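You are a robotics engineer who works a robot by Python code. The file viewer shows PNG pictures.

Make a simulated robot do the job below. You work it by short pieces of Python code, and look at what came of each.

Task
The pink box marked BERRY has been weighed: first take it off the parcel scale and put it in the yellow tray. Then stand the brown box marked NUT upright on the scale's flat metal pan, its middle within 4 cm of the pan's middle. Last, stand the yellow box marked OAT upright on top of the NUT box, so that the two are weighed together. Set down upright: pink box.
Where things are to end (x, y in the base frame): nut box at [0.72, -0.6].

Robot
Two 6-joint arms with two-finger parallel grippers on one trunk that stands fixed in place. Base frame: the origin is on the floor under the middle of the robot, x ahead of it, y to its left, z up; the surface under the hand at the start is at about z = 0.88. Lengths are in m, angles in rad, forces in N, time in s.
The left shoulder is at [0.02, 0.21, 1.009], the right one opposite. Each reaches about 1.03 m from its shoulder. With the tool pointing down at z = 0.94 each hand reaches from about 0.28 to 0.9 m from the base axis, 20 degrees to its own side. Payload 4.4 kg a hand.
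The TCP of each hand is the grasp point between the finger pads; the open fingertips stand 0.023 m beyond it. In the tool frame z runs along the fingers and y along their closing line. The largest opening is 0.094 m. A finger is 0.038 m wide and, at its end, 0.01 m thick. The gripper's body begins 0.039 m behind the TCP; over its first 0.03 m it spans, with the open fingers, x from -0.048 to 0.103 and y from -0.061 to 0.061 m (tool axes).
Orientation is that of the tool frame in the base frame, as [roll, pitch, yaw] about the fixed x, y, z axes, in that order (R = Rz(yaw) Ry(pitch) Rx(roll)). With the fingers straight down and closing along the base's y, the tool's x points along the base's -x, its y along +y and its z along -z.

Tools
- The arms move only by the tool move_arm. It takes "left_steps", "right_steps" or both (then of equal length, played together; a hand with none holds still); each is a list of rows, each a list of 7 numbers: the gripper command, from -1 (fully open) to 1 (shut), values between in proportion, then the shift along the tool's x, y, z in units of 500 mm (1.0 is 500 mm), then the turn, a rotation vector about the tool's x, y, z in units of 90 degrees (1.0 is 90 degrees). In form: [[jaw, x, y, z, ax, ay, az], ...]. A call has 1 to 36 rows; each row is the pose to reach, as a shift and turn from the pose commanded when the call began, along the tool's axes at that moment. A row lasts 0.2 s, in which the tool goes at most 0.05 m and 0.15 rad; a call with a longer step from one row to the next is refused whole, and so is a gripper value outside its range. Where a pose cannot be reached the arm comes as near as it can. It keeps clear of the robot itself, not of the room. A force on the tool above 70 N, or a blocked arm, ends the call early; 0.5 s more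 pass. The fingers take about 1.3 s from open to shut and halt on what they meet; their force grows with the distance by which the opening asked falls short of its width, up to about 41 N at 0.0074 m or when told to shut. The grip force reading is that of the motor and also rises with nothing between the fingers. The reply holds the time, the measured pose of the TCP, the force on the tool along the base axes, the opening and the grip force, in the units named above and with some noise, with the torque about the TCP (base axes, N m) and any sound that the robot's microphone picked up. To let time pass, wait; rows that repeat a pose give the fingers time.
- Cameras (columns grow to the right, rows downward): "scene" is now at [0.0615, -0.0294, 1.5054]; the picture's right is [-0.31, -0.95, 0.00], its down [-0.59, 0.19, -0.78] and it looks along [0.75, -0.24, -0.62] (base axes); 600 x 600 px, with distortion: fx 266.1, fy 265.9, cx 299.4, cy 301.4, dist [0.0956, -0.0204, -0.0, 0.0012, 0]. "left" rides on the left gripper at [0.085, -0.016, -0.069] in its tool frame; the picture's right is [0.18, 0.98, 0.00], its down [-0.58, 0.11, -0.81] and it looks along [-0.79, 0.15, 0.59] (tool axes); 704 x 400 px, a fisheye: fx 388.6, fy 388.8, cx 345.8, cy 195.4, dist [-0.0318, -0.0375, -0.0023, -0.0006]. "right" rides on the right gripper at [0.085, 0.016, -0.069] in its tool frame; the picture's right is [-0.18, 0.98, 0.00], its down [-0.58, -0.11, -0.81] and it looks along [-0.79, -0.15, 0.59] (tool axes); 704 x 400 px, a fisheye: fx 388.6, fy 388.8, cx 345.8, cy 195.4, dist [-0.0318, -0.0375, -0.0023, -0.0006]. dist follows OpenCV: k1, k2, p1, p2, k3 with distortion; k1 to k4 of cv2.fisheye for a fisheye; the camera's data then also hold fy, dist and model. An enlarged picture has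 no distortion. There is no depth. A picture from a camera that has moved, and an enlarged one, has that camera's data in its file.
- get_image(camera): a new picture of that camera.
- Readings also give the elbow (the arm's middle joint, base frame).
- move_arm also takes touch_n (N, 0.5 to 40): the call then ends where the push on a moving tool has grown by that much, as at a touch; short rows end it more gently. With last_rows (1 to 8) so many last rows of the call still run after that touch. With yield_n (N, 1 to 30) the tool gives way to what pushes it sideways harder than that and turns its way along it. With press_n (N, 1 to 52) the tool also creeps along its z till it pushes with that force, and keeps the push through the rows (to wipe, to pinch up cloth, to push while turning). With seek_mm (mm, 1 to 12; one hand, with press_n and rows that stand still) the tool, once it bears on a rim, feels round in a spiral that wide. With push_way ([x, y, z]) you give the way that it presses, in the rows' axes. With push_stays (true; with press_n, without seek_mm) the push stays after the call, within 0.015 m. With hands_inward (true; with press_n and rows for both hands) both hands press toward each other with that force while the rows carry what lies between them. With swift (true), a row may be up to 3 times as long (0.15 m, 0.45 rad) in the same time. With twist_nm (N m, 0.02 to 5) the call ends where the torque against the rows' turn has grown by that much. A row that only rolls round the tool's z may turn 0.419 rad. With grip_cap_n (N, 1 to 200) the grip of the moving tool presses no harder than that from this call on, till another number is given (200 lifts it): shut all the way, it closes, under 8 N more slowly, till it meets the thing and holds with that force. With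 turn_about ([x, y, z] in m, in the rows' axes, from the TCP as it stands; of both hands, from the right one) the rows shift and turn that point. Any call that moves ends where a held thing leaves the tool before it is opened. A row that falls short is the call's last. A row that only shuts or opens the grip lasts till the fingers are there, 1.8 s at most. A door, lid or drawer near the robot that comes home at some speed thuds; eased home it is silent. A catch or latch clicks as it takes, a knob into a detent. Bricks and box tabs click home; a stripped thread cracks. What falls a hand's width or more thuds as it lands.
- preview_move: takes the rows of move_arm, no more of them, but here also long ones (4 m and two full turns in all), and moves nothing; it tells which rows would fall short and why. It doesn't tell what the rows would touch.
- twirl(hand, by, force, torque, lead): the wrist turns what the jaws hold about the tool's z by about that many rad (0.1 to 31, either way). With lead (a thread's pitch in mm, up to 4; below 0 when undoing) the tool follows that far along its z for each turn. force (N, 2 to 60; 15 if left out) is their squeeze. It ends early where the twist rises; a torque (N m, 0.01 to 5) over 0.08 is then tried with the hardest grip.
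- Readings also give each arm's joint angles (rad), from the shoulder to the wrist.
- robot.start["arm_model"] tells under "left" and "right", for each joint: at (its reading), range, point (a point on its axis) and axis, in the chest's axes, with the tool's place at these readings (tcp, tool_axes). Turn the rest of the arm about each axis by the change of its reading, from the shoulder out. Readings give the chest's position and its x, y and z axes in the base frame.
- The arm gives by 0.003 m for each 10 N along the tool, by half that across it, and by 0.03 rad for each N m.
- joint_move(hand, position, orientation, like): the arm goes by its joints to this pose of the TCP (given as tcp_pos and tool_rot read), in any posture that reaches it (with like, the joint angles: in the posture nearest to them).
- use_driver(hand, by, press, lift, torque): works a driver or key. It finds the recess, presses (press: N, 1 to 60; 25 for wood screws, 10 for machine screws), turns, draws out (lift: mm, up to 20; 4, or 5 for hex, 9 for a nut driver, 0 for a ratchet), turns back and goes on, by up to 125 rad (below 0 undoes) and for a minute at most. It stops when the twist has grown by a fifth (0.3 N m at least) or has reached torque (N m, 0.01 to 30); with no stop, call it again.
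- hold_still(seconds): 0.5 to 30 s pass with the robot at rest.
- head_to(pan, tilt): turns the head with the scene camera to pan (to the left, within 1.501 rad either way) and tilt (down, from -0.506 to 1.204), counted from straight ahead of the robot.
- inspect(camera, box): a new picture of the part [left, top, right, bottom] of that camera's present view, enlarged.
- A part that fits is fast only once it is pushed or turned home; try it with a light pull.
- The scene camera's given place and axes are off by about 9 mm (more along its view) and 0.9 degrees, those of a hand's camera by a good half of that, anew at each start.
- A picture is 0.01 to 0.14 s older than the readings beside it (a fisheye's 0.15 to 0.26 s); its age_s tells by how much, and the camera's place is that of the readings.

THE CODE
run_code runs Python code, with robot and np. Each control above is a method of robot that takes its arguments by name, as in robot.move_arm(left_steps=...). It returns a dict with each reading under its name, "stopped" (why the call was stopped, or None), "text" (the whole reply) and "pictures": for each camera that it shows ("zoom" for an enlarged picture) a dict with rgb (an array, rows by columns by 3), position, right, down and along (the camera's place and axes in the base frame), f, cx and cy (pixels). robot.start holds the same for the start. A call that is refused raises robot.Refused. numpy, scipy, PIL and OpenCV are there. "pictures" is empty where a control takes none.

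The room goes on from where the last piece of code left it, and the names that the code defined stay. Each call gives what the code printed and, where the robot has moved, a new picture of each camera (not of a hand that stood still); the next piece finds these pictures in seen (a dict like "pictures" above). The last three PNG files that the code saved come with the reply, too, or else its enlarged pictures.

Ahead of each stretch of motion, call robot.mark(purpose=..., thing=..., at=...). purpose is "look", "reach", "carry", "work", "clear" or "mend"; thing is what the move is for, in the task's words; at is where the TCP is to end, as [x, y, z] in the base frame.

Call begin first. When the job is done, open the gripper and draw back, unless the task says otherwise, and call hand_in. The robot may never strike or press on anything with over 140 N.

Request:
begin()

```text
The code runs in /workdir/runs/start0.
time_s: 0.0
left_tcp_pos: [0.5282, 0.0385, 1.2439]
left_tool_rot: [3.141, 0.002, 2.716]
left_wrist_force: [0.3, -0.1, -0.5]
left_torque: [-0.03, 0.02, 0.0]
left_grip_width: 0.0942
left_grip_force: 0.1
left_joint angles: [-0.651, 0.405, 0.0, 1.557, -0.279, 1.4, 0.302]
left_elbow: [0.1968, 0.2251, 1.4418]
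right_tcp_pos: [0.4743, -0.5382, 1.2901]
right_tool_rot: [-3.141, 0.003, 2.716]
right_wrist_force: [0.0, -0.5, 0.6]
right_torque: [0.04, 0.0, -0.03]
right_grip_width: 0.0942
right_grip_force: 0.1
right_joint angles: [0.185, 0.143, 0.0, 1.37, -0.344, 1.56, 0.232]
right_elbow: [0.1268, -0.3856, 1.4322]
chest position: [0.0003, 0.0001, 1.0087]
chest axes: [[1.0, 0.0, 0.0], [0.0, 1.0, 0.0], [0.0, 0.0, 1.0]]
head pan, tilt: [-0.311, 0.67]
at 0 s; pictures: scene, right, left
```

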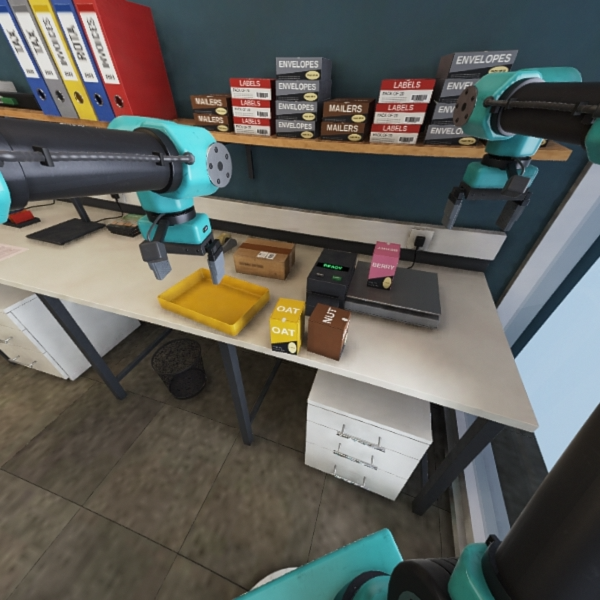

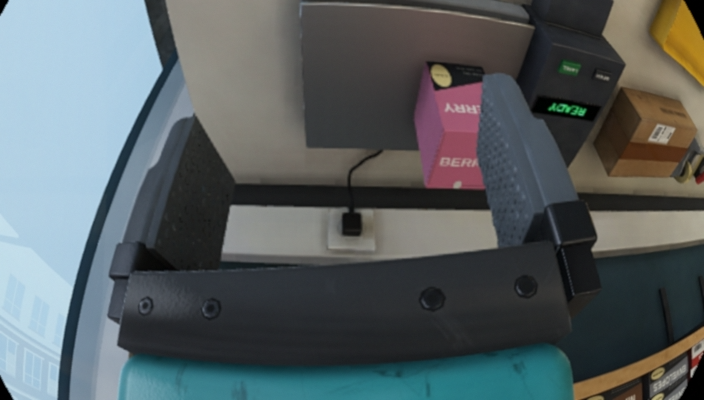

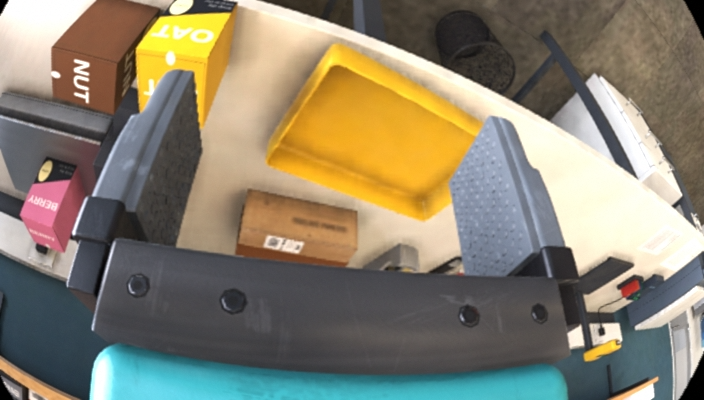

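```python
print(robot.start.keys())
for k,p in robot.start['pictures'].items():
    print(k,{a:b for a,b in p.items() if a!='rgb'})
print(robot.start['arm_model'])
z1=robot.inspect(camera='scene',box=[255,275,365,375])
z2=robot.inspect(camera='scene',box=[330,220,460,350])
z3=robot.inspect(camera='scene',box=[150,220,300,370])
for z in (z1,z2,z3):
    print({a:b for a,b in z['pictures']['zoom'].items() if a!='rgb'}, z['pictures']['zoom']['rgb'].shape)
```

```text
dict_keys(['stopped', 'text', 'time_s', 'left_tcp_pos', 'left_tool_rot', 'left_wrist_force', 'left_torque', 'left_grip_width', 'left_grip_force', 'left_joint angles', 'left_elbow', 'right_tcp_pos', 'right_tool_rot', 'right_wrist_force', 'right_torque', 'right_grip_width', 'right_grip_force', 'right_joint angles', 'right_elbow', 'chest position', 'chest axes', 'head pan, tilt', 'pictures', 'arm_model'])
scene {'position': array([ 0.0615, -0.0294,  1.5054]), 'right': array([-0.3063, -0.9519,  0.    ]), 'down': array([-0.5916,  0.1904, -0.7834]), 'along': array([ 0.7458, -0.24  , -0.6215]), 'f': 266.1, 'cx': 299.4, 'cy': 301.4, 'fy': 265.9, 'dist': array([ 0.0956, -0.0204, -0.    ,  0.0012,  0.    ]), 'model': 'radial', 'age_s': 0.091}
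right {'position': array([ 0.4021, -0.4881,  1.3597]), 'right': array([0.5737, 0.819 , 0.0012]), 'down': array([ 0.4835, -0.3398,  0.8067]), 'along': array([ 0.6611, -0.4622, -0.591 ]), 'f': 388.6, 'cx': 345.8, 'cy': 195.4, 'fy': 388.8, 'dist': array([-0.0318, -0.0375, -0.0023, -0.0006]), 'model': 'fisheye', 'age_s': 0.198}
left {'position': array([0.4453, 0.059 , 1.3124]), 'right': array([ 0.2383,  0.9712, -0.0019]), 'down': array([ 0.5732, -0.139 ,  0.8076]), 'along': array([ 0.784 , -0.1935, -0.5898]), 'f': 388.6, 'cx': 345.8, 'cy': 195.4, 'fy': 388.8, 'dist': array([-0.0318, -0.0375, -0.0023, -0.0006]), 'model': 'fisheye', 'age_s': 0.172}
{'left': {'at': [-0.65031, 0.40561, 0.0, 1.55701, -0.2789, 1.40063, 0.30177], 'range': [[-2.25147, 2.25147], [-1.46608, 2.05949], [0.0, 0.0], [0.03491, 2.56563], [-2.86234, 2.86234], [-2.00713, 2.00713], [-3.00197, 3.00197]], 'point': [[0.02, 0.1484, -0.1677], [0.02, 0.2096, 0.0], [0.0641, 0.2223, 0.1326], [0.1968, 0.225, 0.4345], [0.2965, 0.1513, 0.4536], [0.5288, 0.0386, 0.4115], [0.5288, 0.0384, 0.3415]], 'axis': [[0.0, 0.3429, 0.9394], [0.6055, 0.7476, -0.2729], [0.0, 0.0, 0.0], [0.6055, 0.7476, -0.2729], [-0.7355, 0.6566, 0.1669], [0.6658, 0.7462, -0.0015], [-0.0009, 0.0028, 1.0]], 'slides': [False, False, False, False, False, False, False], 'tcp': [0.5289, 0.0381, 0.2345], 'tool_axes': [[-0.9103, 0.414, -0.0019], [0.414, 0.9103, -0.0021], [0.0009, -0.0028, -1.0]]}, 'right': {'at': [0.18466, 0.14347, 0.0, 1.36921, -0.34331, 1.56102, 0.23213], 'range': [[-2.25147, 2.25147], [-1.46608, 2.05949], [0.0, 0.0], [0.03491, 2.56563], [-2.86234, 2.86234], [-2.00713, 2.00713], [-3.00197, 3.00197]], 'point': [[0.02, -0.1484, -0.1677], [0.02, -0.2096, 0.0], [0.0397, -0.2607, 0.1292], [0.1256, -0.3848, 0.4225], [0.2396, -0.4212, 0.4601], [0.4732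, -0.5389, 0.4579], [0.4733, -0.5389, 0.3879]], 'axis': [[0.0, 0.3429, -0.9394], [0.1836, 0.9234, 0.3371], [0.0, 0.0, 0.0], [0.1836, 0.9234, 0.3371], [0.9814, -0.1921, -0.0084], [0.1921, 0.9814, 0.0005], [0.0014, 0.0003, -1.0]], 'slides': [False, False, False, False, False, False, False], 'tcp': [0.4735, -0.5389, 0.2809], 'tool_axes': [[-0.9109, 0.4127, -0.0012], [0.4127, 0.9109, 0.0008], [0.0014, 0.0003, -1.0]]}}
{'position': array([ 0.0615, -0.0294,  1.5054]), 'right': array([-0.3063, -0.9519,  0.    ]), 'down': array([-0.5916,  0.1904, -0.7834]), 'along': array([ 0.7458, -0.24  , -0.6215]), 'f': 1459.3, 'cx': 242.7, 'cy': 171.8, 'age_s': 0.091} (600, 600, 3)
{'position': array([ 0.0615, -0.0294,  1.5054]), 'right': array([-0.3063, -0.9519,  0.    ]), 'down': array([-0.5916,  0.1904, -0.7834]), 'along': array([ 0.7458, -0.24  , -0.6215]), 'f': 1237.6, 'cx': -132.0, 'cy': 375.0, 'age_s': 0.091} (600, 600, 3)
{'position': array([ 0.0615, -0.0294,  1.5054]), 'right': array([-0.3063, -0.9519,  0.    ]), 'down': array([-0.5916,  0.1904, -0.7834]), 'along': array([ 0.7458, -0.24  , -0.6215]), 'f': 1071.7, 'cx': 592.2, 'cy': 325.3, 'age_s': 0.091} (600, 600, 3)
at 0 s; pictures: 002_zoom.png, 003_zoom.png, 004_zoom.png
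```

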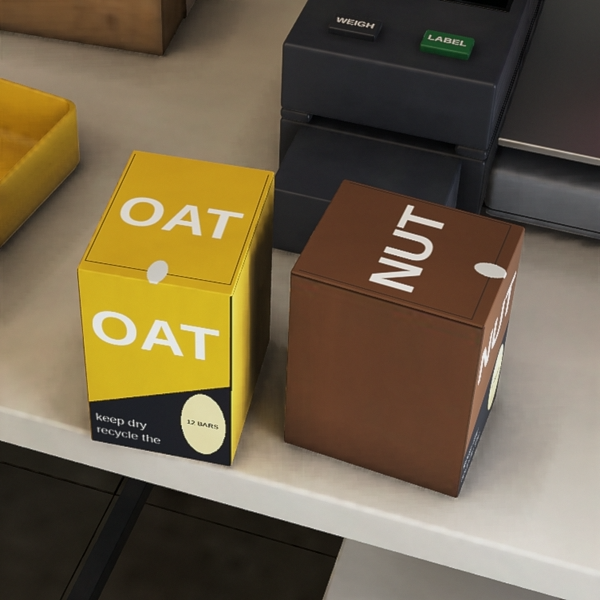

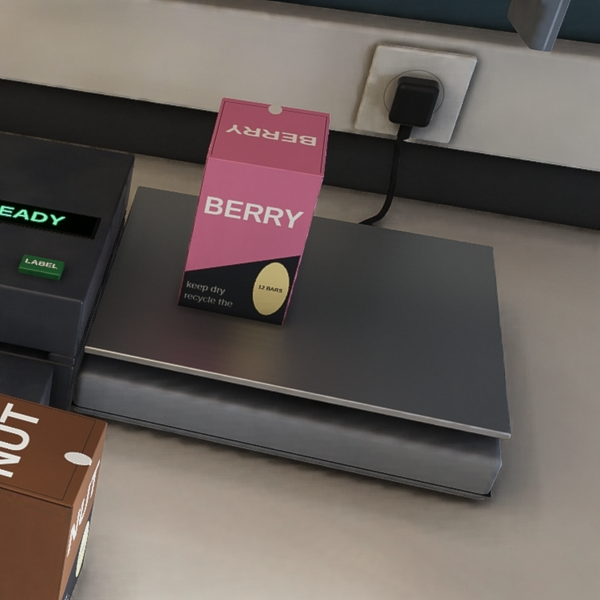

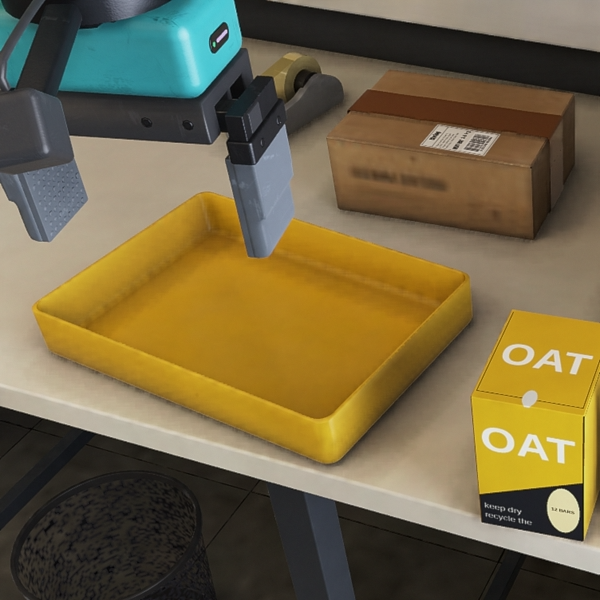

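```python
import cv2
from PIL import Image
from scipy.spatial.transform import Rotation as Rot
def ray(p,u,v):
    K=np.array([[p['f'],0,p['cx']],[0,p.get('fy',p['f']),p['cy']],[0,0,1.]])
    pt=np.array([[[u,v]]],float)
    m=p.get('model')
    if m=='fisheye': x,y=cv2.fisheye.undistortPoints(pt,K,np.array(p['dist'],float))[0,0]
    elif m=='radial': x,y=cv2.undistortPoints(pt,K,np.array(p['dist'],float))[0,0]
    else: x,y=(u-p['cx'])/p['f'],(v-p['cy'])/p['f']
    d=x*np.array(p['right'])+y*np.array(p['down'])+np.array(p['along'])
    return np.array(p['position']),d/np.linalg.norm(d)
def onz(p,u,v,z):
    o,d=ray(p,u,v); return o+d*(z-o[2])/d[2]
def tri(*obs):
    A=np.zeros((3,3));b=np.zeros(3);rs=[ray(*o) for o in obs]
    for o,d in rs:
        M=np.eye(3)-np.outer(d,d);A+=M;b+=M@o
    X=np.linalg.solve(A,b)
    return X,[round(float(np.linalg.norm(np.cross(X-o,d))),4) for o,d in rs]
def proj(p,X):
    X=np.atleast_2d(X).astype(float)-np.array(p['position'])
    c=np.stack([X@np.array(p['right']),X@np.array(p['down']),X@np.array(p['along'])],1)
    K=np.array([[p['f'],0,p['cx']],[0,p.get('fy',p['f']),p['cy']],[0,0,1.]])
    m=p.get('model')
    if m=='fisheye': return cv2.fisheye.projectPoints(c[None],np.zeros(3),np.zeros(3),K,np.array(p['dist'],float))[0][0]
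    if m=='radial': return cv2.projectPoints(c,np.zeros(3),np.zeros(3),K,np.array(p['dist'],float))[0][:,0]
    return np.stack([c[:,0]/c[:,2]*p['f']+p['cx'],c[:,1]/c[:,2]*p['f']+p['cy']],1)
np.set_printoptions(precision=4,suppress=True)
Z1,Z2,Z3=[z['pictures']['zoom'] for z in (z1,z2,z3)]
ZL=robot.inspect(camera='left',box=[30,0,260,150])['pictures']['zoom']
ZR=robot.inspect(camera='right',box=[290,0,560,200])['pictures']['zoom']
ZT=robot.inspect(camera='left',box=[240,20,500,240])['pictures']['zoom']
for z in (ZL,ZR,ZT): print({a:b for a,b in z.items() if a!='rgb'}, z['rgb'].shape)
```

```text
{'position': array([0.4453, 0.059 , 1.3124]), 'right': array([ 0.2383,  0.9712, -0.0019]), 'down': array([ 0.5732, -0.139 ,  0.8076]), 'along': array([ 0.784 , -0.1935, -0.5898]), 'f': 573.8, 'cx': 833.6, 'cy': 644.0, 'age_s': 0.172} (704, 704, 3)
{'position': array([ 0.4021, -0.4881,  1.3597]), 'right': array([0.5737, 0.819 , 0.0012]), 'down': array([ 0.4835, -0.3398,  0.8067]), 'along': array([ 0.6611, -0.4622, -0.591 ]), 'f': 801.5, 'cx': 128.4, 'cy': 609.0, 'age_s': 0.198} (704, 704, 3)
{'position': array([0.4453, 0.059 , 1.3124]), 'right': array([ 0.2383,  0.9712, -0.0019]), 'down': array([ 0.5732, -0.139 ,  0.8076]), 'along': array([ 0.784 , -0.1935, -0.5898]), 'f': 916.7, 'cx': 279.6, 'cy': 537.0, 'age_s': 0.172} (704, 704, 3)
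at 0 s; pictures: 005_zoom.png, 006_zoom.png, 007_zoom.png
```

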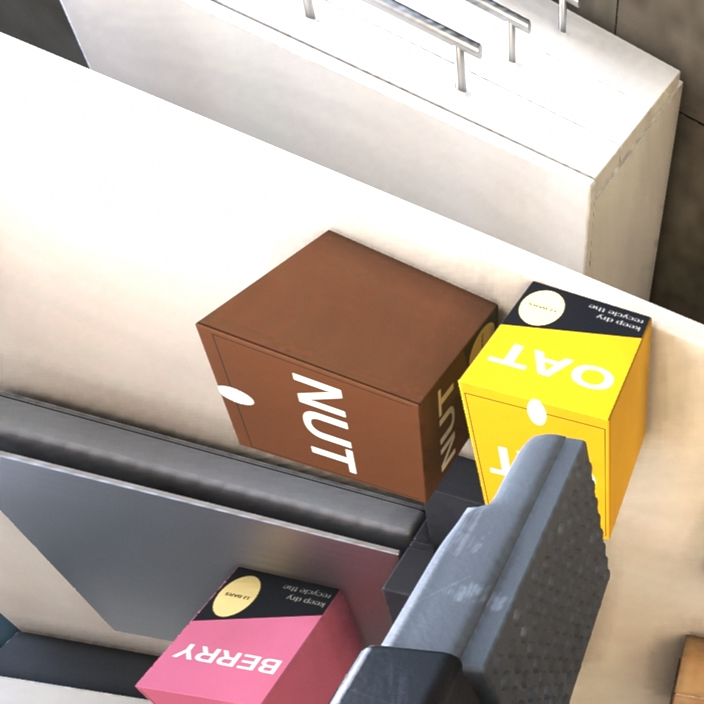

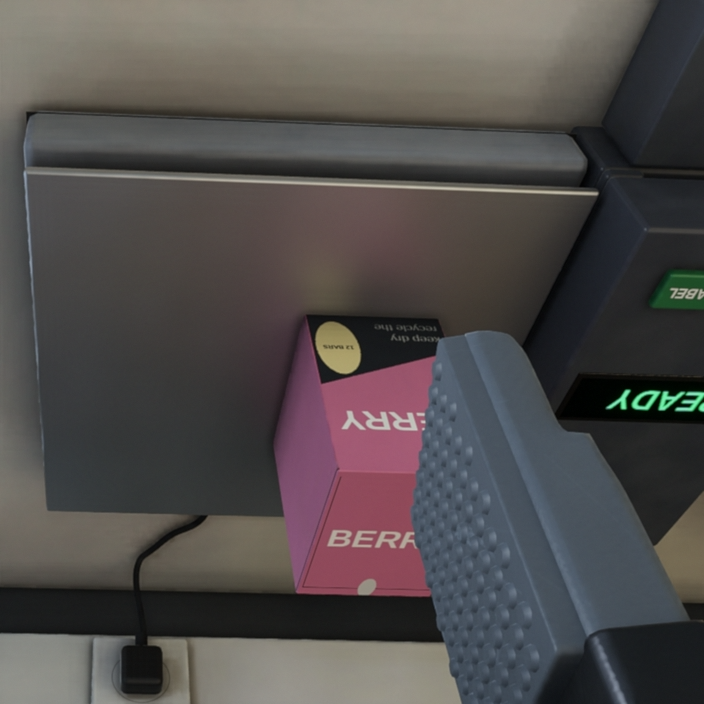

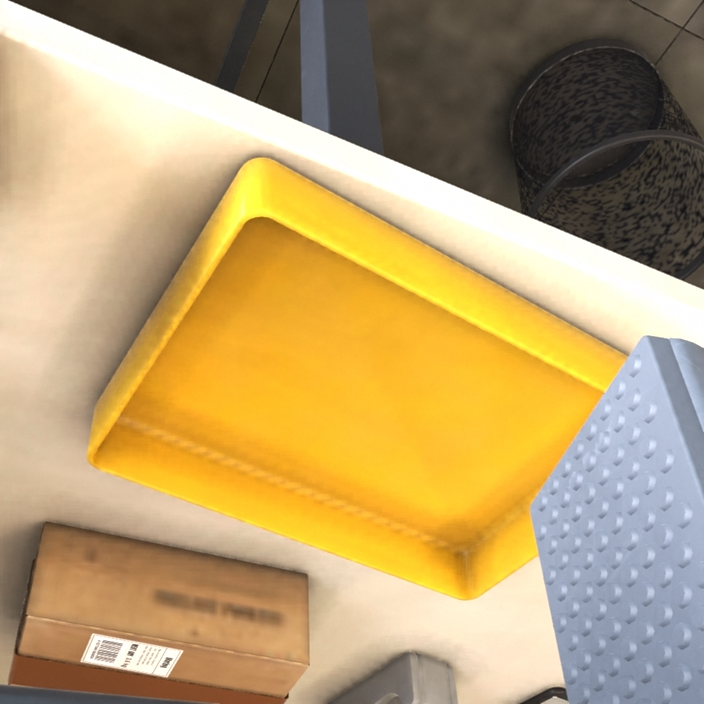

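```python
P={
'nut tFR':[(Z1,484,328),(ZL,197,324)],'nut tFL':[(Z1,291,272),(ZL,420,403)],'nut tBL':[(Z1,344,180),(ZL,426,502)],'nut tBR':[(Z1,525,227),(ZL,240,444)],
'nut bFR':[(Z1,458,497),(ZL,330,231)],'nut bFL':[(Z1,285,441),(ZL,497,306)],
'oat tFR':[(Z1,234,292),(ZL,459,381)],'oat tFL':[(Z1,79,266),(ZL,610,421)],'oat tBL':[(Z1,135,151),(ZL,608,538)],
'oat bFR':[(Z1,230,465),(ZL,534,282)],'oat bFL':[(Z1,92,439),(ZL,651,318)],
'ber tFR':[(Z2,324,177),(ZR,338,470),(ZL,136,686)],'ber tBR':[(Z2,330,114),(ZR,297,594)],
'ber bFR':[(Z2,283,326),(ZR,307,315),(ZL,238,568)],'ber bFL':[(Z2,178,305),(ZR,438,319),(ZL,339,589)],
'pan FL':[(Z2,85,347),(ZR,598,190),(ZL,400,551)],'pan FR':[(Z2,511,434),(ZR,26,169)],'pan BR':[(Z2,494,247),(ZR,47,510)],
'tray BR':[(Z3,469,273),(ZT,90,464)],'tray BL':[(Z3,201,191),(ZT,468,599)],'tray FR':[(Z3,325,420),(ZT,256,157)],
}
for k,v in P.items(): print(k,*tri(*v))
print()
for k in ['nut bFR','nut bFL','oat bFR','oat bFL']:
    print(k,[onz(*o,0.88) for o in P[k]])
```

```text
nut tFR [ 0.5051 -0.2936  1.0079] [0.0019, 0.0019]
nut tFL [ 0.5686 -0.2169  1.0096] [0.0028, 0.0028]
nut tBL [ 0.6282 -0.2685  1.0109] [0.0023, 0.0023]
nut tBR [ 0.5647 -0.345   1.0094] [0.0022, 0.0022]
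nut bFR [ 0.5064 -0.2929  0.8802] [0.0021, 0.0021]
nut bFL [ 0.5696 -0.2168  0.8839] [0.0014, 0.0014]
oat tFR [ 0.5625 -0.1848  1.0105] [0.0029, 0.0029]
oat tFL [ 0.6032 -0.1161  1.012 ] [0.0027, 0.0027]
oat tBL [ 0.6854 -0.1669  1.0124] [0.0025, 0.0025]
oat bFR [ 0.5627 -0.1823  0.8834] [0.0018, 0.0018]
oat bFL [ 0.6016 -0.1146  0.8866] [0.0015, 0.0015]
ber tFR [ 0.6855 -0.5619  1.077 ] [0.0027, 0.0014, 0.0015]
ber tBR [ 0.7605 -0.6185  1.0813] [0.0021, 0.0021]
ber bFR [ 0.6859 -0.5601  0.9501] [0.0018, 0.0011, 0.0011]
ber bFL [ 0.7327 -0.4982  0.9498] [0.0032, 0.0015, 0.0019]
pan FL [ 0.7092 -0.4075  0.9452] [0.0046, 0.0018, 0.0031]
pan FR [ 0.529  -0.6373  0.9535] [0.0003, 0.0003]
pan BR [ 0.7195 -0.78    0.9583] [0.0018, 0.0018]
tray BR [ 0.8437 -0.1633  0.9384] [0.0033, 0.0033]
tray BL [0.9931 0.0556 0.9791] [0.003, 0.003]
tray FR [ 0.6499 -0.0097  0.9712] [0.01, 0.01]

nut bFR [array([ 0.5083, -0.2949,  0.88  ]), array([ 0.5053, -0.2907,  0.88  ])]
nut bFL [array([ 0.574 , -0.2192,  0.88  ]), array([ 0.5698, -0.2178,  0.88  ])]
oat bFR [array([ 0.567 , -0.1847,  0.88  ]), array([ 0.5626, -0.1823,  0.88  ])]
oat bFL [array([ 0.6085, -0.1167,  0.88  ]), array([ 0.6031, -0.1158,  0.88  ])]
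at 0 s; pictures: none, as the robot has not moved
```

```python
ZS=robot.inspect(camera='scene',box=[400,60,600,280])['pictures']['zoom']
ZS2=robot.inspect(camera='scene',box=[170,40,390,220])['pictures']['zoom']
ZRs=robot.inspect(camera='right',box=[560,270,704,400])['pictures']['zoom']
for z in (ZS,ZS2,ZRs): print({a:b for a,b in z.items() if a!='rgb'}, z['rgb'].shape)
for z in (0.92,0.93,0.94):
    print(z,[onz(Z3,*q,z) for q in [(325,420),(469,273),(201,191),(33,308)]],[onz(ZT,*q,z) for q in [(255,217),(90,464),(468,599)]])
```

```text
{'position': array([ 0.0615, -0.0294,  1.5054]), 'right': array([-0.3063, -0.9519,  0.    ]), 'down': array([-0.5916,  0.1904, -0.7834]), 'along': array([ 0.7458, -0.24  , -0.6215]), 'f': 772.8, 'cx': -213.9, 'cy': 657.3, 'age_s': 0.091} (600, 600, 3)
{'position': array([ 0.0615, -0.0294,  1.5054]), 'right': array([-0.3063, -0.9519,  0.    ]), 'down': array([-0.5916,  0.1904, -0.7834]), 'along': array([ 0.7458, -0.24  , -0.6215]), 'f': 742.8, 'cx': 351.9, 'cy': 752.9, 'age_s': 0.091} (600, 600, 3)
{'position': array([ 0.4021, -0.4881,  1.3597]), 'right': array([0.5737, 0.819 , 0.0012]), 'down': array([ 0.4835, -0.3398,  0.8067]), 'along': array([ 0.6611, -0.4622, -0.591 ]), 'f': 366.1, 'cx': -81.2, 'cy': -81.2, 'age_s': 0.198} (704, 704, 3)
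0.92 [array([ 0.714 , -0.0174,  0.92  ]), array([ 0.8743, -0.1698,  0.92  ]), array([1.1038, 0.0641, 0.92  ]), array([0.9414, 0.2144, 0.92  ])] [array([ 0.7053, -0.018 ,  0.92  ]), array([ 0.8589, -0.1711,  0.92  ]), array([1.084 , 0.0566, 0.92  ])]
0.93 [array([ 0.7028, -0.0176,  0.93  ]), array([ 0.8605, -0.1674,  0.93  ]), array([1.086 , 0.0625, 0.93  ]), array([0.9264, 0.2103, 0.93  ])] [array([ 0.6987, -0.016 ,  0.93  ]), array([ 0.8484, -0.1652,  0.93  ]), array([1.0677, 0.0566, 0.93  ])]
0.94 [array([ 0.6917, -0.0178,  0.94  ]), array([ 0.8466, -0.165 ,  0.94  ]), array([1.0681, 0.0609, 0.94  ]), array([0.9114, 0.2061, 0.94  ])] [array([ 0.692 , -0.0141,  0.94  ]), array([ 0.8378, -0.1594,  0.94  ]), array([1.0515, 0.0567, 0.94  ])]
at 0 s; pictures: 008_zoom.png, 009_zoom.png, 010_zoom.png
```

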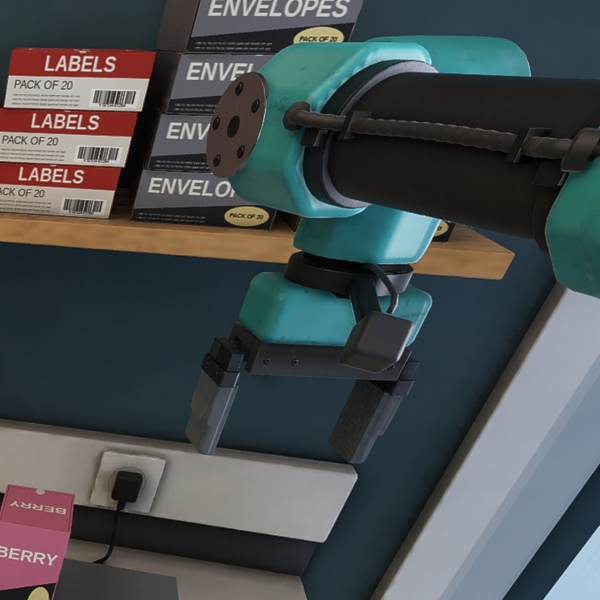

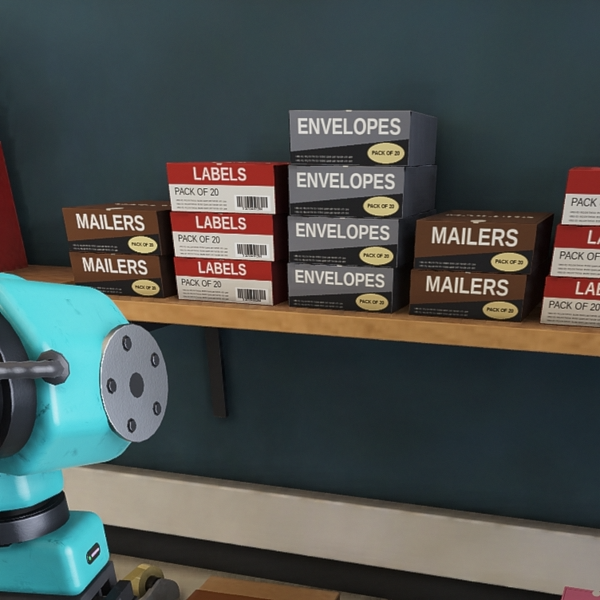

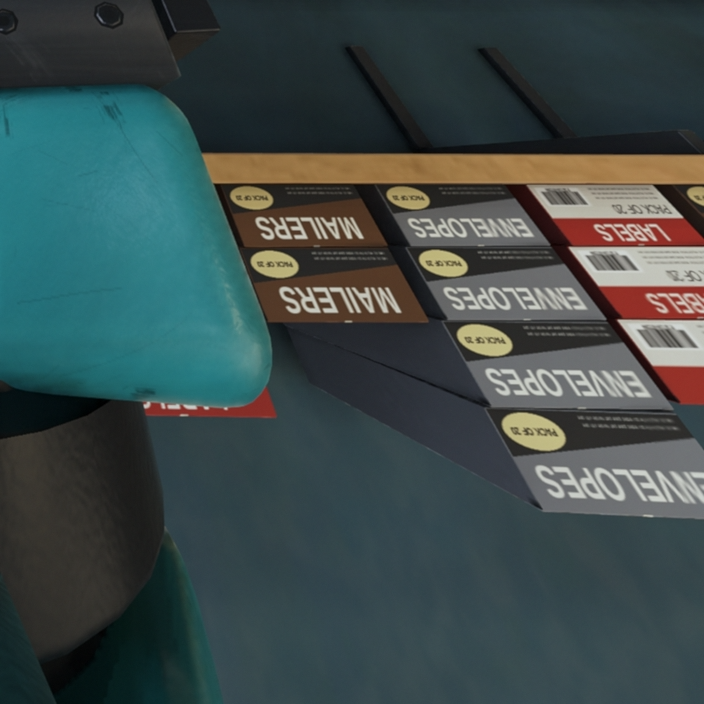

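```python
S={'m1':[(ZS2,500,310),(ZRs,251,198)],'m2':[(ZS2,509,262),(ZRs,274,264)],'e1':[(ZS2,372,301),(ZRs,408,198)],'e2':[(ZS2,377,255),(ZRs,443,264)],'e3':[(ZS2,381,206),(ZRs,484,340)],'e4':[(ZS2,386,153),(ZRs,533,432)]}
for k,v in S.items(): print(k,*tri(*v))
for z in (1.33,1.34,1.35,1.36,1.37):
    print(z,onz(ZS,515,253,z),onz(ZS,0,219,z),onz(ZS2,600,331,z),onz(ZS2,110,296,z))
print(ray(ZRs,400,182),ray(ZRs,400,153))
# table edges
sc=robot.start['pictures']['scene']
print(onz(sc,538,427,0.88),onz(sc,484,273,0.88),onz(Z1,0,407,0.88),onz(Z1,600,567,0.88),onz(Z3,0,385,0.88))
```

```text
m1 [ 0.9281 -0.4819  1.3724] [0.0043, 0.0043]
m2 [ 0.9275 -0.4859  1.4175] [0.0044, 0.0044]
e1 [ 1.0196 -0.3613  1.3737] [0.0053, 0.0053]
e2 [ 1.0181 -0.3657  1.4191] [0.0051, 0.0051]
e3 [ 1.0186 -0.3692  1.464 ] [0.0052, 0.0052]
e4 [ 1.0183 -0.3733  1.5096] [0.0051, 0.0051]
1.33 [ 0.6966 -1.0549  1.33  ] [ 1.048  -0.6347  1.33  ] [ 1.0347 -0.6912  1.33  ] [ 1.5808 -0.0886  1.33  ]
1.34 [ 0.6604 -0.9964  1.34  ] [ 0.9918 -0.6002  1.34  ] [ 0.9792 -0.6535  1.34  ] [ 1.4942 -0.0852  1.34  ]
1.35 [ 0.6242 -0.9379  1.35  ] [ 0.9355 -0.5657  1.35  ] [ 0.9237 -0.6157  1.35  ] [ 1.4076 -0.0818  1.35  ]
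1.36 [ 0.588  -0.8795  1.36  ] [ 0.8793 -0.5312  1.36  ] [ 0.8682 -0.578   1.36  ] [ 1.321  -0.0785  1.36  ]
1.37 [ 0.5518 -0.821   1.37  ] [ 0.823  -0.4967  1.37  ] [ 0.8128 -0.5403  1.37  ] [ 1.2343 -0.0751  1.37  ]
(array([ 0.4021, -0.4881,  1.3597]), array([ 0.9787,  0.2054, -0.0053])) (array([ 0.4021, -0.4881,  1.3597]), array([ 0.9737,  0.2241, -0.0414]))
[ 0.2095 -0.6451  0.88  ] [ 0.7579 -1.0621  0.88  ] [ 0.6481 -0.0721  0.88  ] [ 0.4445 -0.3456  0.88  ] [0.8909 0.2495 0.88  ]
at 0 s; pictures: none, as the robot has not moved
```

```python
FA=robot.inspect(camera='right',box=[110,90,270,290])['pictures']['zoom']
FB=robot.inspect(camera='right',box=[440,60,620,260])['pictures']['zoom']
ZP=robot.inspect(camera='scene',box=[280,230,380,330])['pictures']['zoom']
for z in (FA,FB,ZP): print({a:b for a,b in z.items() if a in('f','cx','cy')}, z['rgb'].shape)
```

```text
{'f': 1127.9, 'cx': 880.0, 'cy': 372.3} (704, 704, 3)
{'f': 991.0, 'cx': -246.3, 'cy': 481.2} (704, 704, 3)
{'f': 1604.7, 'cx': 117.9, 'cy': 427.8} (600, 600, 3)
at 0 s; pictures: 011_zoom.png, 012_zoom.png, 013_zoom.png
```

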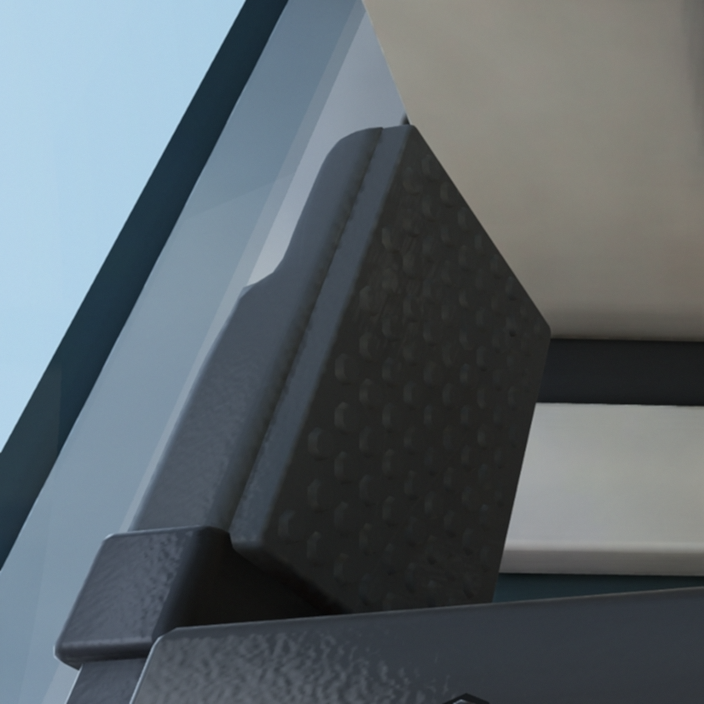

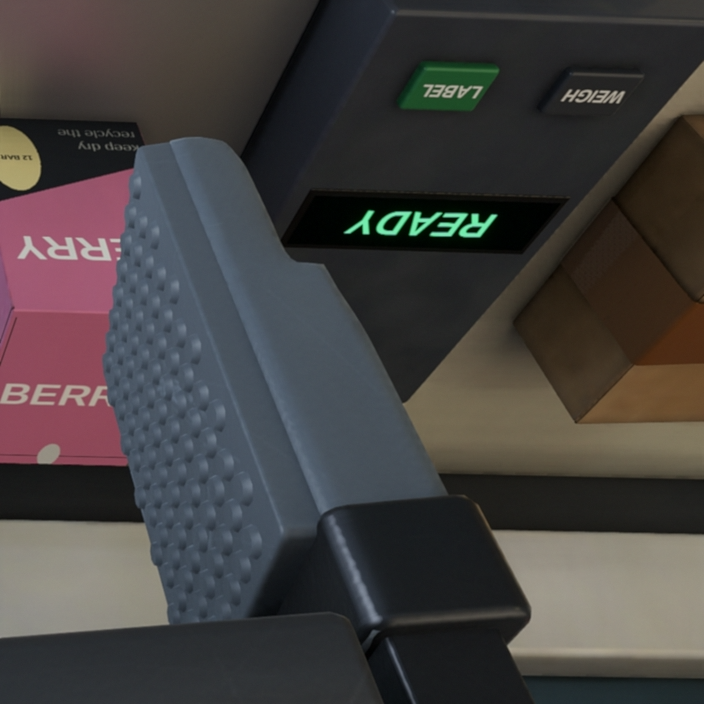

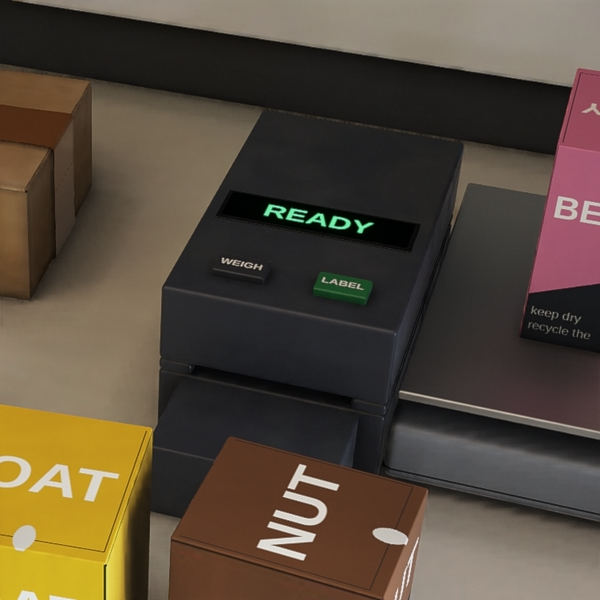

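```python
print('label',*tri((ZP,343,283),(FB,452,91)));print('weigh',*tri((ZP,241,263),(FB,593,96)));print('ready',*tri((ZP,420,225),(FB,285,247)));print('BL',*tri((ZP,264,111),(FB,406,402)))
print('parcel',*tri((ZP,90,81),(FB,578,423)))
st=robot.start
def pose(r,h='right'): return np.array(r[h+'_tcp_pos']),Rot.from_euler('xyz',r[h+'_tool_rot']).as_matrix()
p0,R0=pose(st)
for nm,o in {'A near':(FA,415,125),'A far':(FA,551,331),'B near':(FB,137,146),'B far':(FB,106,366)}.items():
    oo,d=ray(*o); oo=R0.T@(oo-p0); d=R0.T@d
    print(nm,oo+d*(0.023-oo[2])/d[2])
from scipy.optimize import least_squares
def boxpt(b,name):
    x,y,yaw,w,dp,z0,h=b
    f=np.array([np.cos(yaw),np.sin(yaw),0]);l=np.array([-f[1],f[0],0])
    return np.array([x,y,z0+(h if name[0]=='t' else 0)])+f*dp/2*(1 if name[1]=='B' else -1)+l*w/2*(1 if name[2]=='L' else -1)
def corr(p,e):
    q=dict(p);C=np.stack([p['right'],p['down'],p['along']],1)
    q['position']=np.array(p['position'])+C@e[:3];C2=C@Rot.from_rotvec(e[3:]).as_matrix()
    q['right'],q['down'],q['along']=C2.T;return q
for z in (Z1,Z2,Z3,ZS,ZS2,ZP): z['cam']=0
for z in (ZL,ZT): z['cam']=1
for z in (ZR,ZRs,FA,FB): z['cam']=2
OBS=[]
for k,v in P.items():
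    a,b=k.split()
    if a=='tray': continue
    for o in v: OBS.append((a,b if a!='pan' else 'b'+b,)+o)
OBS+=[('oat','tBR',Z1,275,172),('ber','tFL',Z2,207,156),('ber','tBL',Z2,222,98),('pan','bBL',Z2,138,186)]
FREE=dict(S);FREE.update({'label':[(ZP,343,283),(FB,452,91)],'weigh':[(ZP,241,263),(FB,593,96)],'parcel':[(ZP,90,81),(FB,578,423)]})
FING=[((1,-1),FA,415,125),((-1,-1),FA,551,331),((1,1),FB,137,146),((-1,1),FB,106,366)]
B0={'nut':[.5666,-.281,-.70,.099,.079,.88,.127],'oat':[.624,-.176,-.54,.08,.097,.88,.127],'ber':[.747,-.558,-.65,.078,.095,.95,.127],'pan':[.715,-.594,-.66,.29,.24,.95,0]}
def fit(B0,OBS,FREE,ties,verbose=True):
    names=list(B0);fn=list(FREE)
    pics={}
    for o in OBS: pics.setdefault(tuple(np.round(o[2]['position'],4)),len(pics))
    for v in FREE.values():
        for o in v: pics.setdefault(tuple(np.round(o[0]['position'],4)),len(pics))
    x0=np.concatenate([np.zeros(18),[0.0175]]+[B0[n] for n in names]+[tri(*FREE[n])[0] for n in fn]+[np.zeros(6*len(pics))])
    def un(x):
        E=x[:18].reshape(3,6);B={n:x[19+7*i:26+7*i] for i,n in enumerate(names)};k=19+7*len(names)
        return E,x[18],B,{n:x[k+3*i:k+3*i+3] for i,n in enumerate(fn)},x[k+3*len(fn):].reshape(-1,6)
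    RO=[ray(*o[2:])[1] for o in OBS]
    def ang(p,e,X,u,v):
        o,d=ray(corr(p,e),u,v);w=X-o;w/=np.linalg.norm(w);a=np.cross(d,p['down']);a/=np.linalg.norm(a);return [w@a,w@np.cross(d,a)]
    def res(x):
        E,fw,B,F,N=un(x);r=[]
        ee=lambda p:E[p['cam']]+N[pics[tuple(np.round(p['position'],4))]]
        for a,b,p,u,v in OBS: r+=list(np.array(ang(p,ee(p),boxpt(B[a],b),u,v))/0.0015)
        for n in fn:
            for p,u,v in FREE[n]: r+=list(np.array(ang(p,ee(p),F[n],u,v))/0.0015)
        for s,p,u,v in FING: r+=list(np.array(ang(p,E[2],p0+R0@np.array([s[0]*fw,s[1]*0.0475,0.023]),u,v))/0.005)
        r+=list(E[0,:3]/0.007)+list(E[0,3:]/0.012)+list(E[1:,:3].ravel()/0.004)+list(E[1:,3:].ravel()/0.007)
        r+=list(N[:,:3].ravel()/0.0007)+list(N[:,3:].ravel()/0.002)
        r+=[(fw-0.018)/0.002,B['pan'][6]/0.001]+ties(B)
        return np.array(r)
    s=least_squares(res,x0,x_scale=0.01,loss='soft_l1',f_scale=2)
    E,fw,B,F,N=un(s.x)
    sd=np.sqrt(np.diag(np.linalg.pinv(s.jac.T@s.jac)));Bs=un(sd)[2]
    if verbose:
        print('cost',s.cost,'n',len(s.fun),'max',np.abs(s.fun).max(),np.abs(s.fun).argmax()//2);print(E,fw)
        for n in names: print(n,B[n],'+-',Bs[n])
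    return E,B,F
ties=lambda B:[(B['nut'][5]-B['oat'][5])/0.0003,(B['ber'][5]-B['pan'][5])/0.0003,(B['nut'][5]-0.88)/0.005]
E,B,F=fit(B0,OBS,FREE,ties);print(F)
```

```text
label [ 0.753  -0.3881  0.9989] [0.0024, 0.0024]
weigh [ 0.7908 -0.3408  0.9977] [0.0032, 0.0032]
ready [ 0.8024 -0.4609  0.996 ] [0.0017, 0.0017]
BL [ 0.9722 -0.4284  0.9914] [0.0041, 0.0041]
parcel [ 1.0895 -0.3401  0.9708] [0.0051, 0.0051]
A near [ 0.0154 -0.0479  0.023 ]
A far [-0.0205 -0.0483  0.023 ]
B near [0.0148 0.0447 0.023 ]
B far [-0.0205  0.0448  0.023 ]
cost 17.371762192421347 n 173 max 1.997785223812545 28
[[-0.0058 -0.0009  0.0027 -0.0099  0.0047 -0.0032]
 [-0.0004  0.0016 -0.001   0.0081  0.0026  0.0009]
 [ 0.001  -0.001  -0.0049  0.0024  0.0017 -0.003 ]] 0.018070608789589444
nut [ 0.5641 -0.2786 -0.7104  0.0986  0.079   0.8794  0.1277] +- [0.0024 0.0025 0.007  0.0009 0.001  0.0034 0.0014]
oat [ 0.621  -0.1731 -0.5512  0.0789  0.0966  0.8794  0.1296] +- [0.0028 0.0027 0.0068 0.0008 0.0012 0.0035 0.0014]
ber [ 0.7472 -0.556  -0.6409  0.0786  0.0997  0.9454  0.1288] +- [0.0034 0.0024 0.008  0.0009 0.0017 0.0035 0.0012]
pan [ 0.7148 -0.5942 -0.6434  0.2935  0.2474  0.9452 -0.    ] +- [0.0032 0.0028 0.005  0.0023 0.0027 0.0035 0.001 ]
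{'m1': array([ 0.9209, -0.4755,  1.3686]), 'm2': array([ 0.9198, -0.4792,  1.4133]), 'e1': array([ 1.0105, -0.3556,  1.3689]), 'e2': array([ 1.0086, -0.3599,  1.4139]), 'e3': array([ 1.0088, -0.3634,  1.4583]), 'e4': array([ 1.0082, -0.3674,  1.5033]), 'label': array([ 0.7497, -0.3833,  0.9951]), 'weigh': array([ 0.7864, -0.3359,  0.9943]), 'parcel': array([ 1.0807, -0.3352,  0.9675])}
at 0 s; pictures: none, as the robot has not moved
```

```python
AM=st['arm_model'];CH=np.array(st['chest position'])
def fk(h,q):
    m=AM[h];R=np.eye(3);t=np.zeros(3);pts=[]
    for i in range(7):
        a=np.array(m['axis'][i]);p=np.array(m['point'][i]);pts.append(R@p+t+CH)
        if np.linalg.norm(a)<.5: continue
        Ri=Rot.from_rotvec(a/np.linalg.norm(a)*(q[i]-m['at'][i])).as_matrix()
        t=t+R@(p-Ri@p);R=R@Ri
    return R@np.array(m['tcp'])+t+CH,R@np.array(m['tool_axes']).T,np.array(pts)
def ik(p,R,q0=None,h='right'):
    q0=np.array(AM[h]['at'] if q0 is None else q0,float);idx=[0,1,3,4,5,6];rg=np.array(AM[h]['range'])[idx]
    def f(x):
        q=np.zeros(7);q[idx]=x;a,b,_=fk(h,q);return np.r_[a-p,0.3*Rot.from_matrix(b@R.T).as_rotvec()]
    s=least_squares(f,np.clip(q0[idx],rg[:,0]+1e-4,rg[:,1]-1e-4),bounds=(rg[:,0],rg[:,1]));q=np.zeros(7);q[idx]=s.x
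    return q,np.linalg.norm(s.fun)
TH=np.radians(25)
def Rg(head,th=TH):
    f=np.array([np.cos(head),np.sin(head),0]);l=np.array([-f[1],f[0],0]);z=np.sin(th)*f-np.cos(th)*np.array([0,0,1.])
    return np.stack([np.cross(l,z),l,z],1)
UP=np.array([0,0,1.]);D=0.016
def gp(b): return np.array([b[0],b[1],b[5]+b[6]-D])
def chain(h,q):
    t,_,p=fk(h,q);k=[p[3],p[4],p[5],t];return np.concatenate([np.linspace(k[i],k[i+1],15) for i in range(3)])
LC=chain('left',st['left_joint angles'])
def chk(nm,p,R):
    q,e=ik(p,R);pts=fk('right',q)[2];c=chain('right',q);d=np.linalg.norm(c[:,None]-LC[None],axis=2)
    i,j=np.unravel_index(d.argmin(),d.shape)
    print(nm,'err %.4f'%e,q.round(2),'wrist',pts[5].round(3),'n %.3f'%(pts[5]@[.8,-.6,0]),'left dist %.3f'%d.min(),c[i].round(2),LC[j].round(2))
Rb=Rg(B['ber'][2]);gb=gp(B['ber'])
chk('berpre',gb-0.07*Rb[:,2],Rb);chk('ber',gb,Rb);chk('berup',gb+0.09*UP,Rb)
for hd in (0.785,0.3):
  for xy in [(0.84,-0.015),(0.86,0.0),(0.875,0.02)]:
    chk('tray',np.r_[xy,0.997],Rg(hd));chk('trayup',np.r_[xy,1.10],Rg(hd))
chk('mid',np.array([.8,-.3,1.16]),Rg(0.1))
Rn=Rg(B['nut'][2]+np.pi/2);chk('nut',gp(B['nut']),Rn);chk('nutup',gp(B['nut'])+.12*UP,Rn)
Ro=Rg(B['oat'][2]);chk('oat',gp(B['oat']),Ro)
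chk('pan',np.array([.718,-.597,1.058]),Rg(-.643));chk('stack',np.array([.718,-.597,1.186]),Rg(-.643));chk('stackup',np.array([.718,-.597,1.225]),Rg(-.643))
print('shelf n',F['m1']@[.8,-.6,0],F['e1']@[.8,-.6,0])
def torows(poses,jaw,c):
    pc,Rc=c;jw=np.broadcast_to(jaw,len(poses))
    return [[float(j)]+list(Rc.T@(p-pc)/0.5)+list(Rot.from_matrix(Rc.T@R).as_rotvec()/(np.pi/2)) for (p,R),j in zip(poses,jw)]
cmd=(p0.copy(),Rot.from_euler('xyz',[np.pi,0.001,2.716]).as_matrix())
seq=[(gb-0.07*Rb[:,2],Rb),(gb,Rb),(gb+.09*UP,Rb),(np.array([.8,-.3,1.16]),Rg(.1)),(np.array([.845,-.012,1.11]),Rg(.785)),(np.array([.845,-.012,.997]),Rg(.785)),(np.array([.80,-.05,1.10]),Rg(.785)),(gp(B['nut'])+.08*UP,Rn),(gp(B['nut']),Rn),(np.array([.718,-.597,1.10]),Rg(-.643)),(gp(B['oat']),Ro),(np.array([.718,-.597,1.225]),Rg(-.643))]
print(robot.preview_move(right_steps=torows(seq,-1,cmd))['text'])
```

```text
berpre err 0.0000 [ 0.18  0.56  0.    1.28 -0.66  0.9   0.71] wrist [ 0.664 -0.493  1.282] n 0.827 left dist 0.459 [ 0.42 -0.41  1.34] [0.53 0.04 1.34]
ber err 0.0000 [ 0.23  0.66  0.    1.25 -0.68  0.82  0.72] wrist [ 0.687 -0.511  1.219] n 0.856 left dist 0.465 [ 0.43 -0.42  1.3 ] [0.53 0.04 1.29]
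berup err 0.0000 [ 0.18  0.64  0.    1.06 -0.6   1.02  0.61] wrist [ 0.687 -0.511  1.309] n 0.856 left dist 0.457 [ 0.42 -0.41  1.33] [0.53 0.04 1.33]
tray err 0.0000 [-0.32  1.05  0.    0.94 -0.16  0.87 -0.43] wrist [ 0.787 -0.068  1.157] n 0.670 left dist 0.147 [ 0.54 -0.11  1.24] [0.53 0.04 1.24]
trayup err 0.0000 [-0.37  1.03  0.    0.74 -0.15  1.11 -0.42] wrist [ 0.787 -0.068  1.26 ] n 0.670 left dist 0.140 [ 0.55 -0.1   1.29] [0.53 0.04 1.28]
tray err 0.0000 [-0.33  1.14  0.    0.77 -0.15  0.96 -0.43] wrist [ 0.807 -0.053  1.157] n 0.677 left dist 0.133 [ 0.56 -0.09  1.22] [0.53 0.04 1.24]
trayup err 0.0000 [-0.37  1.16  0.    0.45 -0.14  1.25 -0.44] wrist [ 0.807 -0.053  1.26 ] n 0.677 left dist 0.118 [ 0.55 -0.08  1.25] [0.53 0.04 1.26]
tray err 0.0000 [-0.35  1.24  0.    0.57 -0.15  1.07 -0.44] wrist [ 0.822 -0.033  1.157] n 0.677 left dist 0.121 [ 0.57 -0.07  1.2 ] [0.53 0.04 1.24]
trayup err 0.0107 [-0.39  1.28  0.    0.23 -0.15  1.35 -0.44] wrist [ 0.81  -0.035  1.257] n 0.669 left dist 0.098 [ 0.55 -0.05  1.22] [0.53 0.04 1.24]
tray err 0.0000 [-0.36  1.02  0.    1.09 -0.49  0.75  0.3 ] wrist [ 0.768 -0.037  1.157] n 0.637 left dist 0.129 [ 0.56 -0.09  1.23] [0.53 0.04 1.24]
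trayup err 0.0000 [-0.4   0.98  0.    0.9  -0.42  0.98  0.21] wrist [ 0.768 -0.037  1.26 ] n 0.637 left dist 0.123 [ 0.55 -0.08  1.29] [0.53 0.04 1.29]
tray err 0.0000 [-0.37  1.1   0.    0.94 -0.46  0.83  0.26] wrist [ 0.788 -0.022  1.157] n 0.644 left dist 0.116 [ 0.54 -0.08  1.23] [0.53 0.04 1.24]
trayup err 0.0000 [-0.41  1.08  0.    0.69 -0.39  1.08  0.17] wrist [ 0.788 -0.022  1.26 ] n 0.644 left dist 0.106 [ 0.55 -0.07  1.27] [0.53 0.04 1.27]
tray err 0.0000 [-0.38  1.18  0.    0.77 -0.43  0.91  0.23] wrist [ 0.803 -0.002  1.157] n 0.644 left dist 0.102 [ 0.55 -0.05  1.21] [0.53 0.04 1.24]
trayup err 0.0001 [-0.42  1.29  0.    0.27 -0.36  1.3   0.1 ] wrist [ 0.803 -0.002  1.26 ] n 0.644 left dist 0.077 [ 0.55 -0.03  1.22] [0.53 0.04 1.24]
mid err 0.0000 [-0.11  0.68  0.    1.1  -0.39  0.98  0.09] wrist [ 0.726 -0.307  1.32 ] n 0.765 left dist 0.325 [ 0.5  -0.29  1.35] [0.53 0.04 1.36]
nut err 0.0000 [-0.    0.38  0.    2.01 -0.02  0.47 -0.89] wrist [ 0.515 -0.335  1.152] n 0.613 left dist 0.379 [ 0.48 -0.33  1.19] [0.53 0.04 1.24]
nutup err 0.0000 [-0.09  0.24  0.    1.88 -0.05  0.75 -0.79] wrist [ 0.515 -0.335  1.272] n 0.613 left dist 0.344 [ 0.56 -0.29  1.13] [0.53 0.04 1.24]
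oat err 0.0000 [-0.26  0.54  0.    2.09 -1.26  0.67  1.83] wrist [ 0.557 -0.134  1.153] n 0.526 left dist 0.195 [ 0.54 -0.14  1.17] [0.53 0.04 1.24]
pan err 0.0000 [ 0.29  0.62  0.    1.28 -0.65  0.79  0.65] wrist [ 0.658 -0.552  1.218] n 0.858 left dist 0.494 [ 0.4  -0.44  1.3 ] [0.53 0.04 1.31]
stack err 0.0000 [ 0.22  0.59  0.    1.   -0.55  1.09  0.5 ] wrist [ 0.658 -0.552  1.346] n 0.858 left dist 0.481 [ 0.38 -0.42  1.35] [0.53 0.04 1.34]
stackup err 0.0000 [ 0.2   0.61  0.    0.86 -0.53  1.2   0.45] wrist [ 0.658 -0.552  1.385] n 0.858 left dist 0.474 [ 0.37 -0.41  1.35] [0.53 0.04 1.34]
shelf n 1.0220739689558915 1.0217421078426172
every row is in reach
at 0 s; pictures: scene
```

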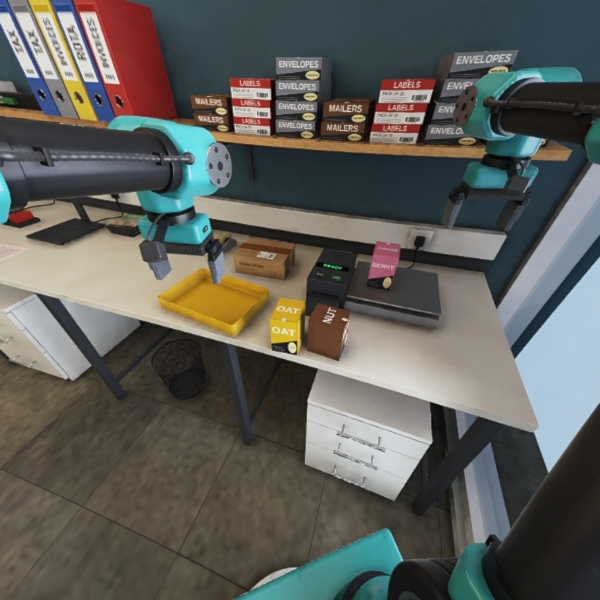

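```python
from scipy.spatial.transform import Slerp
from scipy.ndimage import uniform_filter1d
def plan(way,blend=0.04,v=0.042,w=0.13,acc=0.014):
    # way: poses, first is the present one; rounded corners, eased ends
    ps=np.array([a for a,_ in way]);rs=Rot.from_matrix([b for _,b in way])
    L=np.maximum(np.linalg.norm(np.diff(ps,axis=0),axis=1),(rs[:-1].inv()*rs[1:]).magnitude()*v/w)+1e-9
    s=np.r_[0,np.cumsum(L)];n=max(int(s[-1]/0.0005),10);t=np.linspace(0,s[-1],n)
    Pd=np.stack([np.interp(t,s,ps[:,i]) for i in range(3)],1);V=(rs[0].inv()*Slerp(s,rs)(t)).as_rotvec()
    X=np.c_[Pd,V];k=min(int(blend/0.0005/2),n-2)
    if k>0 and len(way)>2:
        X=uniform_filter1d(np.pad(X,((k,k),(0,0)),mode='reflect',reflect_type='odd'),2*k+1,axis=0)[k:-k]
    for m in range(1,200):
        i=np.arange(m);st_=np.minimum(v,np.minimum(i+1,m-i-0.4)*acc)
        if st_.sum()>=s[-1]: break
    u=np.cumsum(st_)/st_.sum()*s[-1]
    Y=np.stack([np.interp(u,t,X[:,i]) for i in range(6)],1)
    return [(y[:3],(rs[0]*Rot.from_rotvec(y[3:])).as_matrix()) for y in Y]
def show(r):
    print(r['stopped'],{k:v for k,v in r.items() if k.startswith('right') or k in('time_s',) or 'sound' in k})
def run(poses,jaw,**kw):
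    global cmd,last
    r=robot.move_arm(right_steps=torows(poses,jaw,cmd),**kw);last=r
    p,R=pose(r);show(r)
    if r['stopped']: cmd=(p,R);print(r['text'])
    else:
        cmd=poses[-1];print('off',p-cmd[0],Rot.from_matrix(R@cmd[1].T).as_rotvec())
    return r
pre=gb-0.075*Rb[:,2]
path=plan([cmd,(gb-0.14*Rb[:,2],Rb),(pre,Rb)],blend=0.10);print(len(path))
robot.mark(purpose='reach',thing='pink box marked BERRY',at=gb.tolist())
r=run(path,-1)
```

```text
10
None {'time_s': 2.4, 'right_tcp_pos': [0.7211, -0.5369, 1.1277], 'right_tool_rot': [-3.139, 0.432, 2.506], 'right_wrist_force': [-0.6, 0.8, 1.1], 'right_torque': [-0.01, 0.05, 0.01], 'right_grip_width': 0.0942, 'right_grip_force': 0.1, 'right_joint angles': [0.175, 0.557, 0.0, 1.278, -0.651, 0.911, 0.7], 'right_elbow': [0.297, -0.3839, 1.3443], "right joints allow a turn about the tool's z of": [2.269, -3.665]}
off [-0.0007  0.0001  0.0016] [0.0007 0.0049 0.0042]
at 2 s; pictures: scene, right
```

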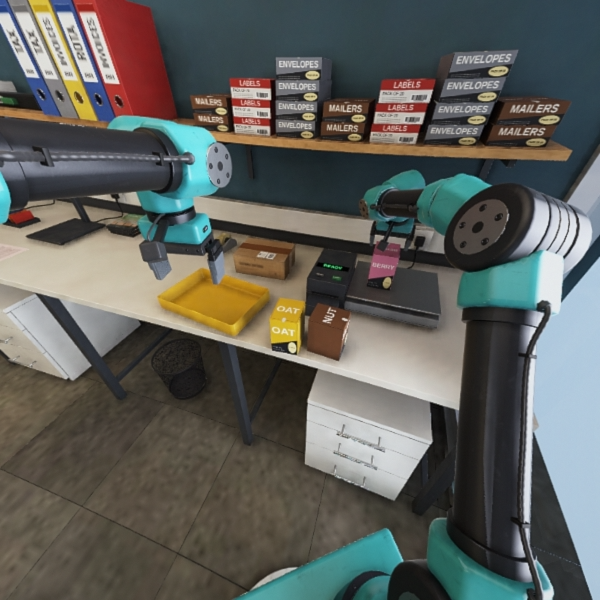

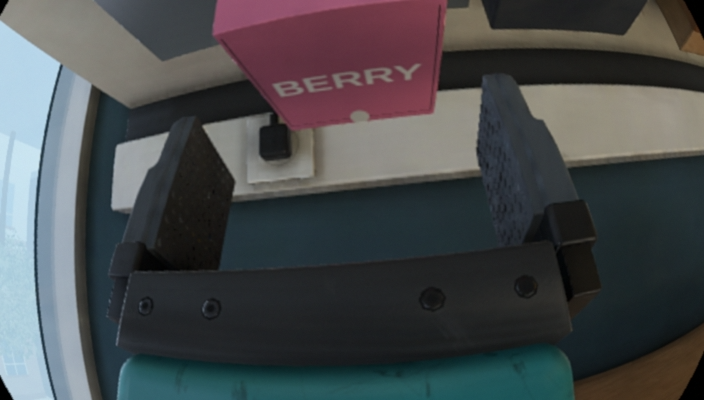

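```python
rr=robot.inspect(camera='right',box=[195,0,465,150]);H1=rr['pictures']['zoom'];H1['cam']=2
show(rr)
for n in ('tFR','tFL','tBL','tBR'): print(n,proj(corr(H1,E[2]),boxpt(B['ber'],n)))
print(proj(corr(seen['right'],E[2]),boxpt(B['pan'],'bBR')))
R1=seen['right'];R1['cam']=2
```

```text
None {}
tFR [[ 46.7139 252.1059]]
tFL [[644.3217 141.5671]]
tBL [[594.0652 472.656 ]]
tBR [[270.5975 515.7522]]
[[157.7263  62.0405]]
at 2 s; pictures: 018_zoom.png
```

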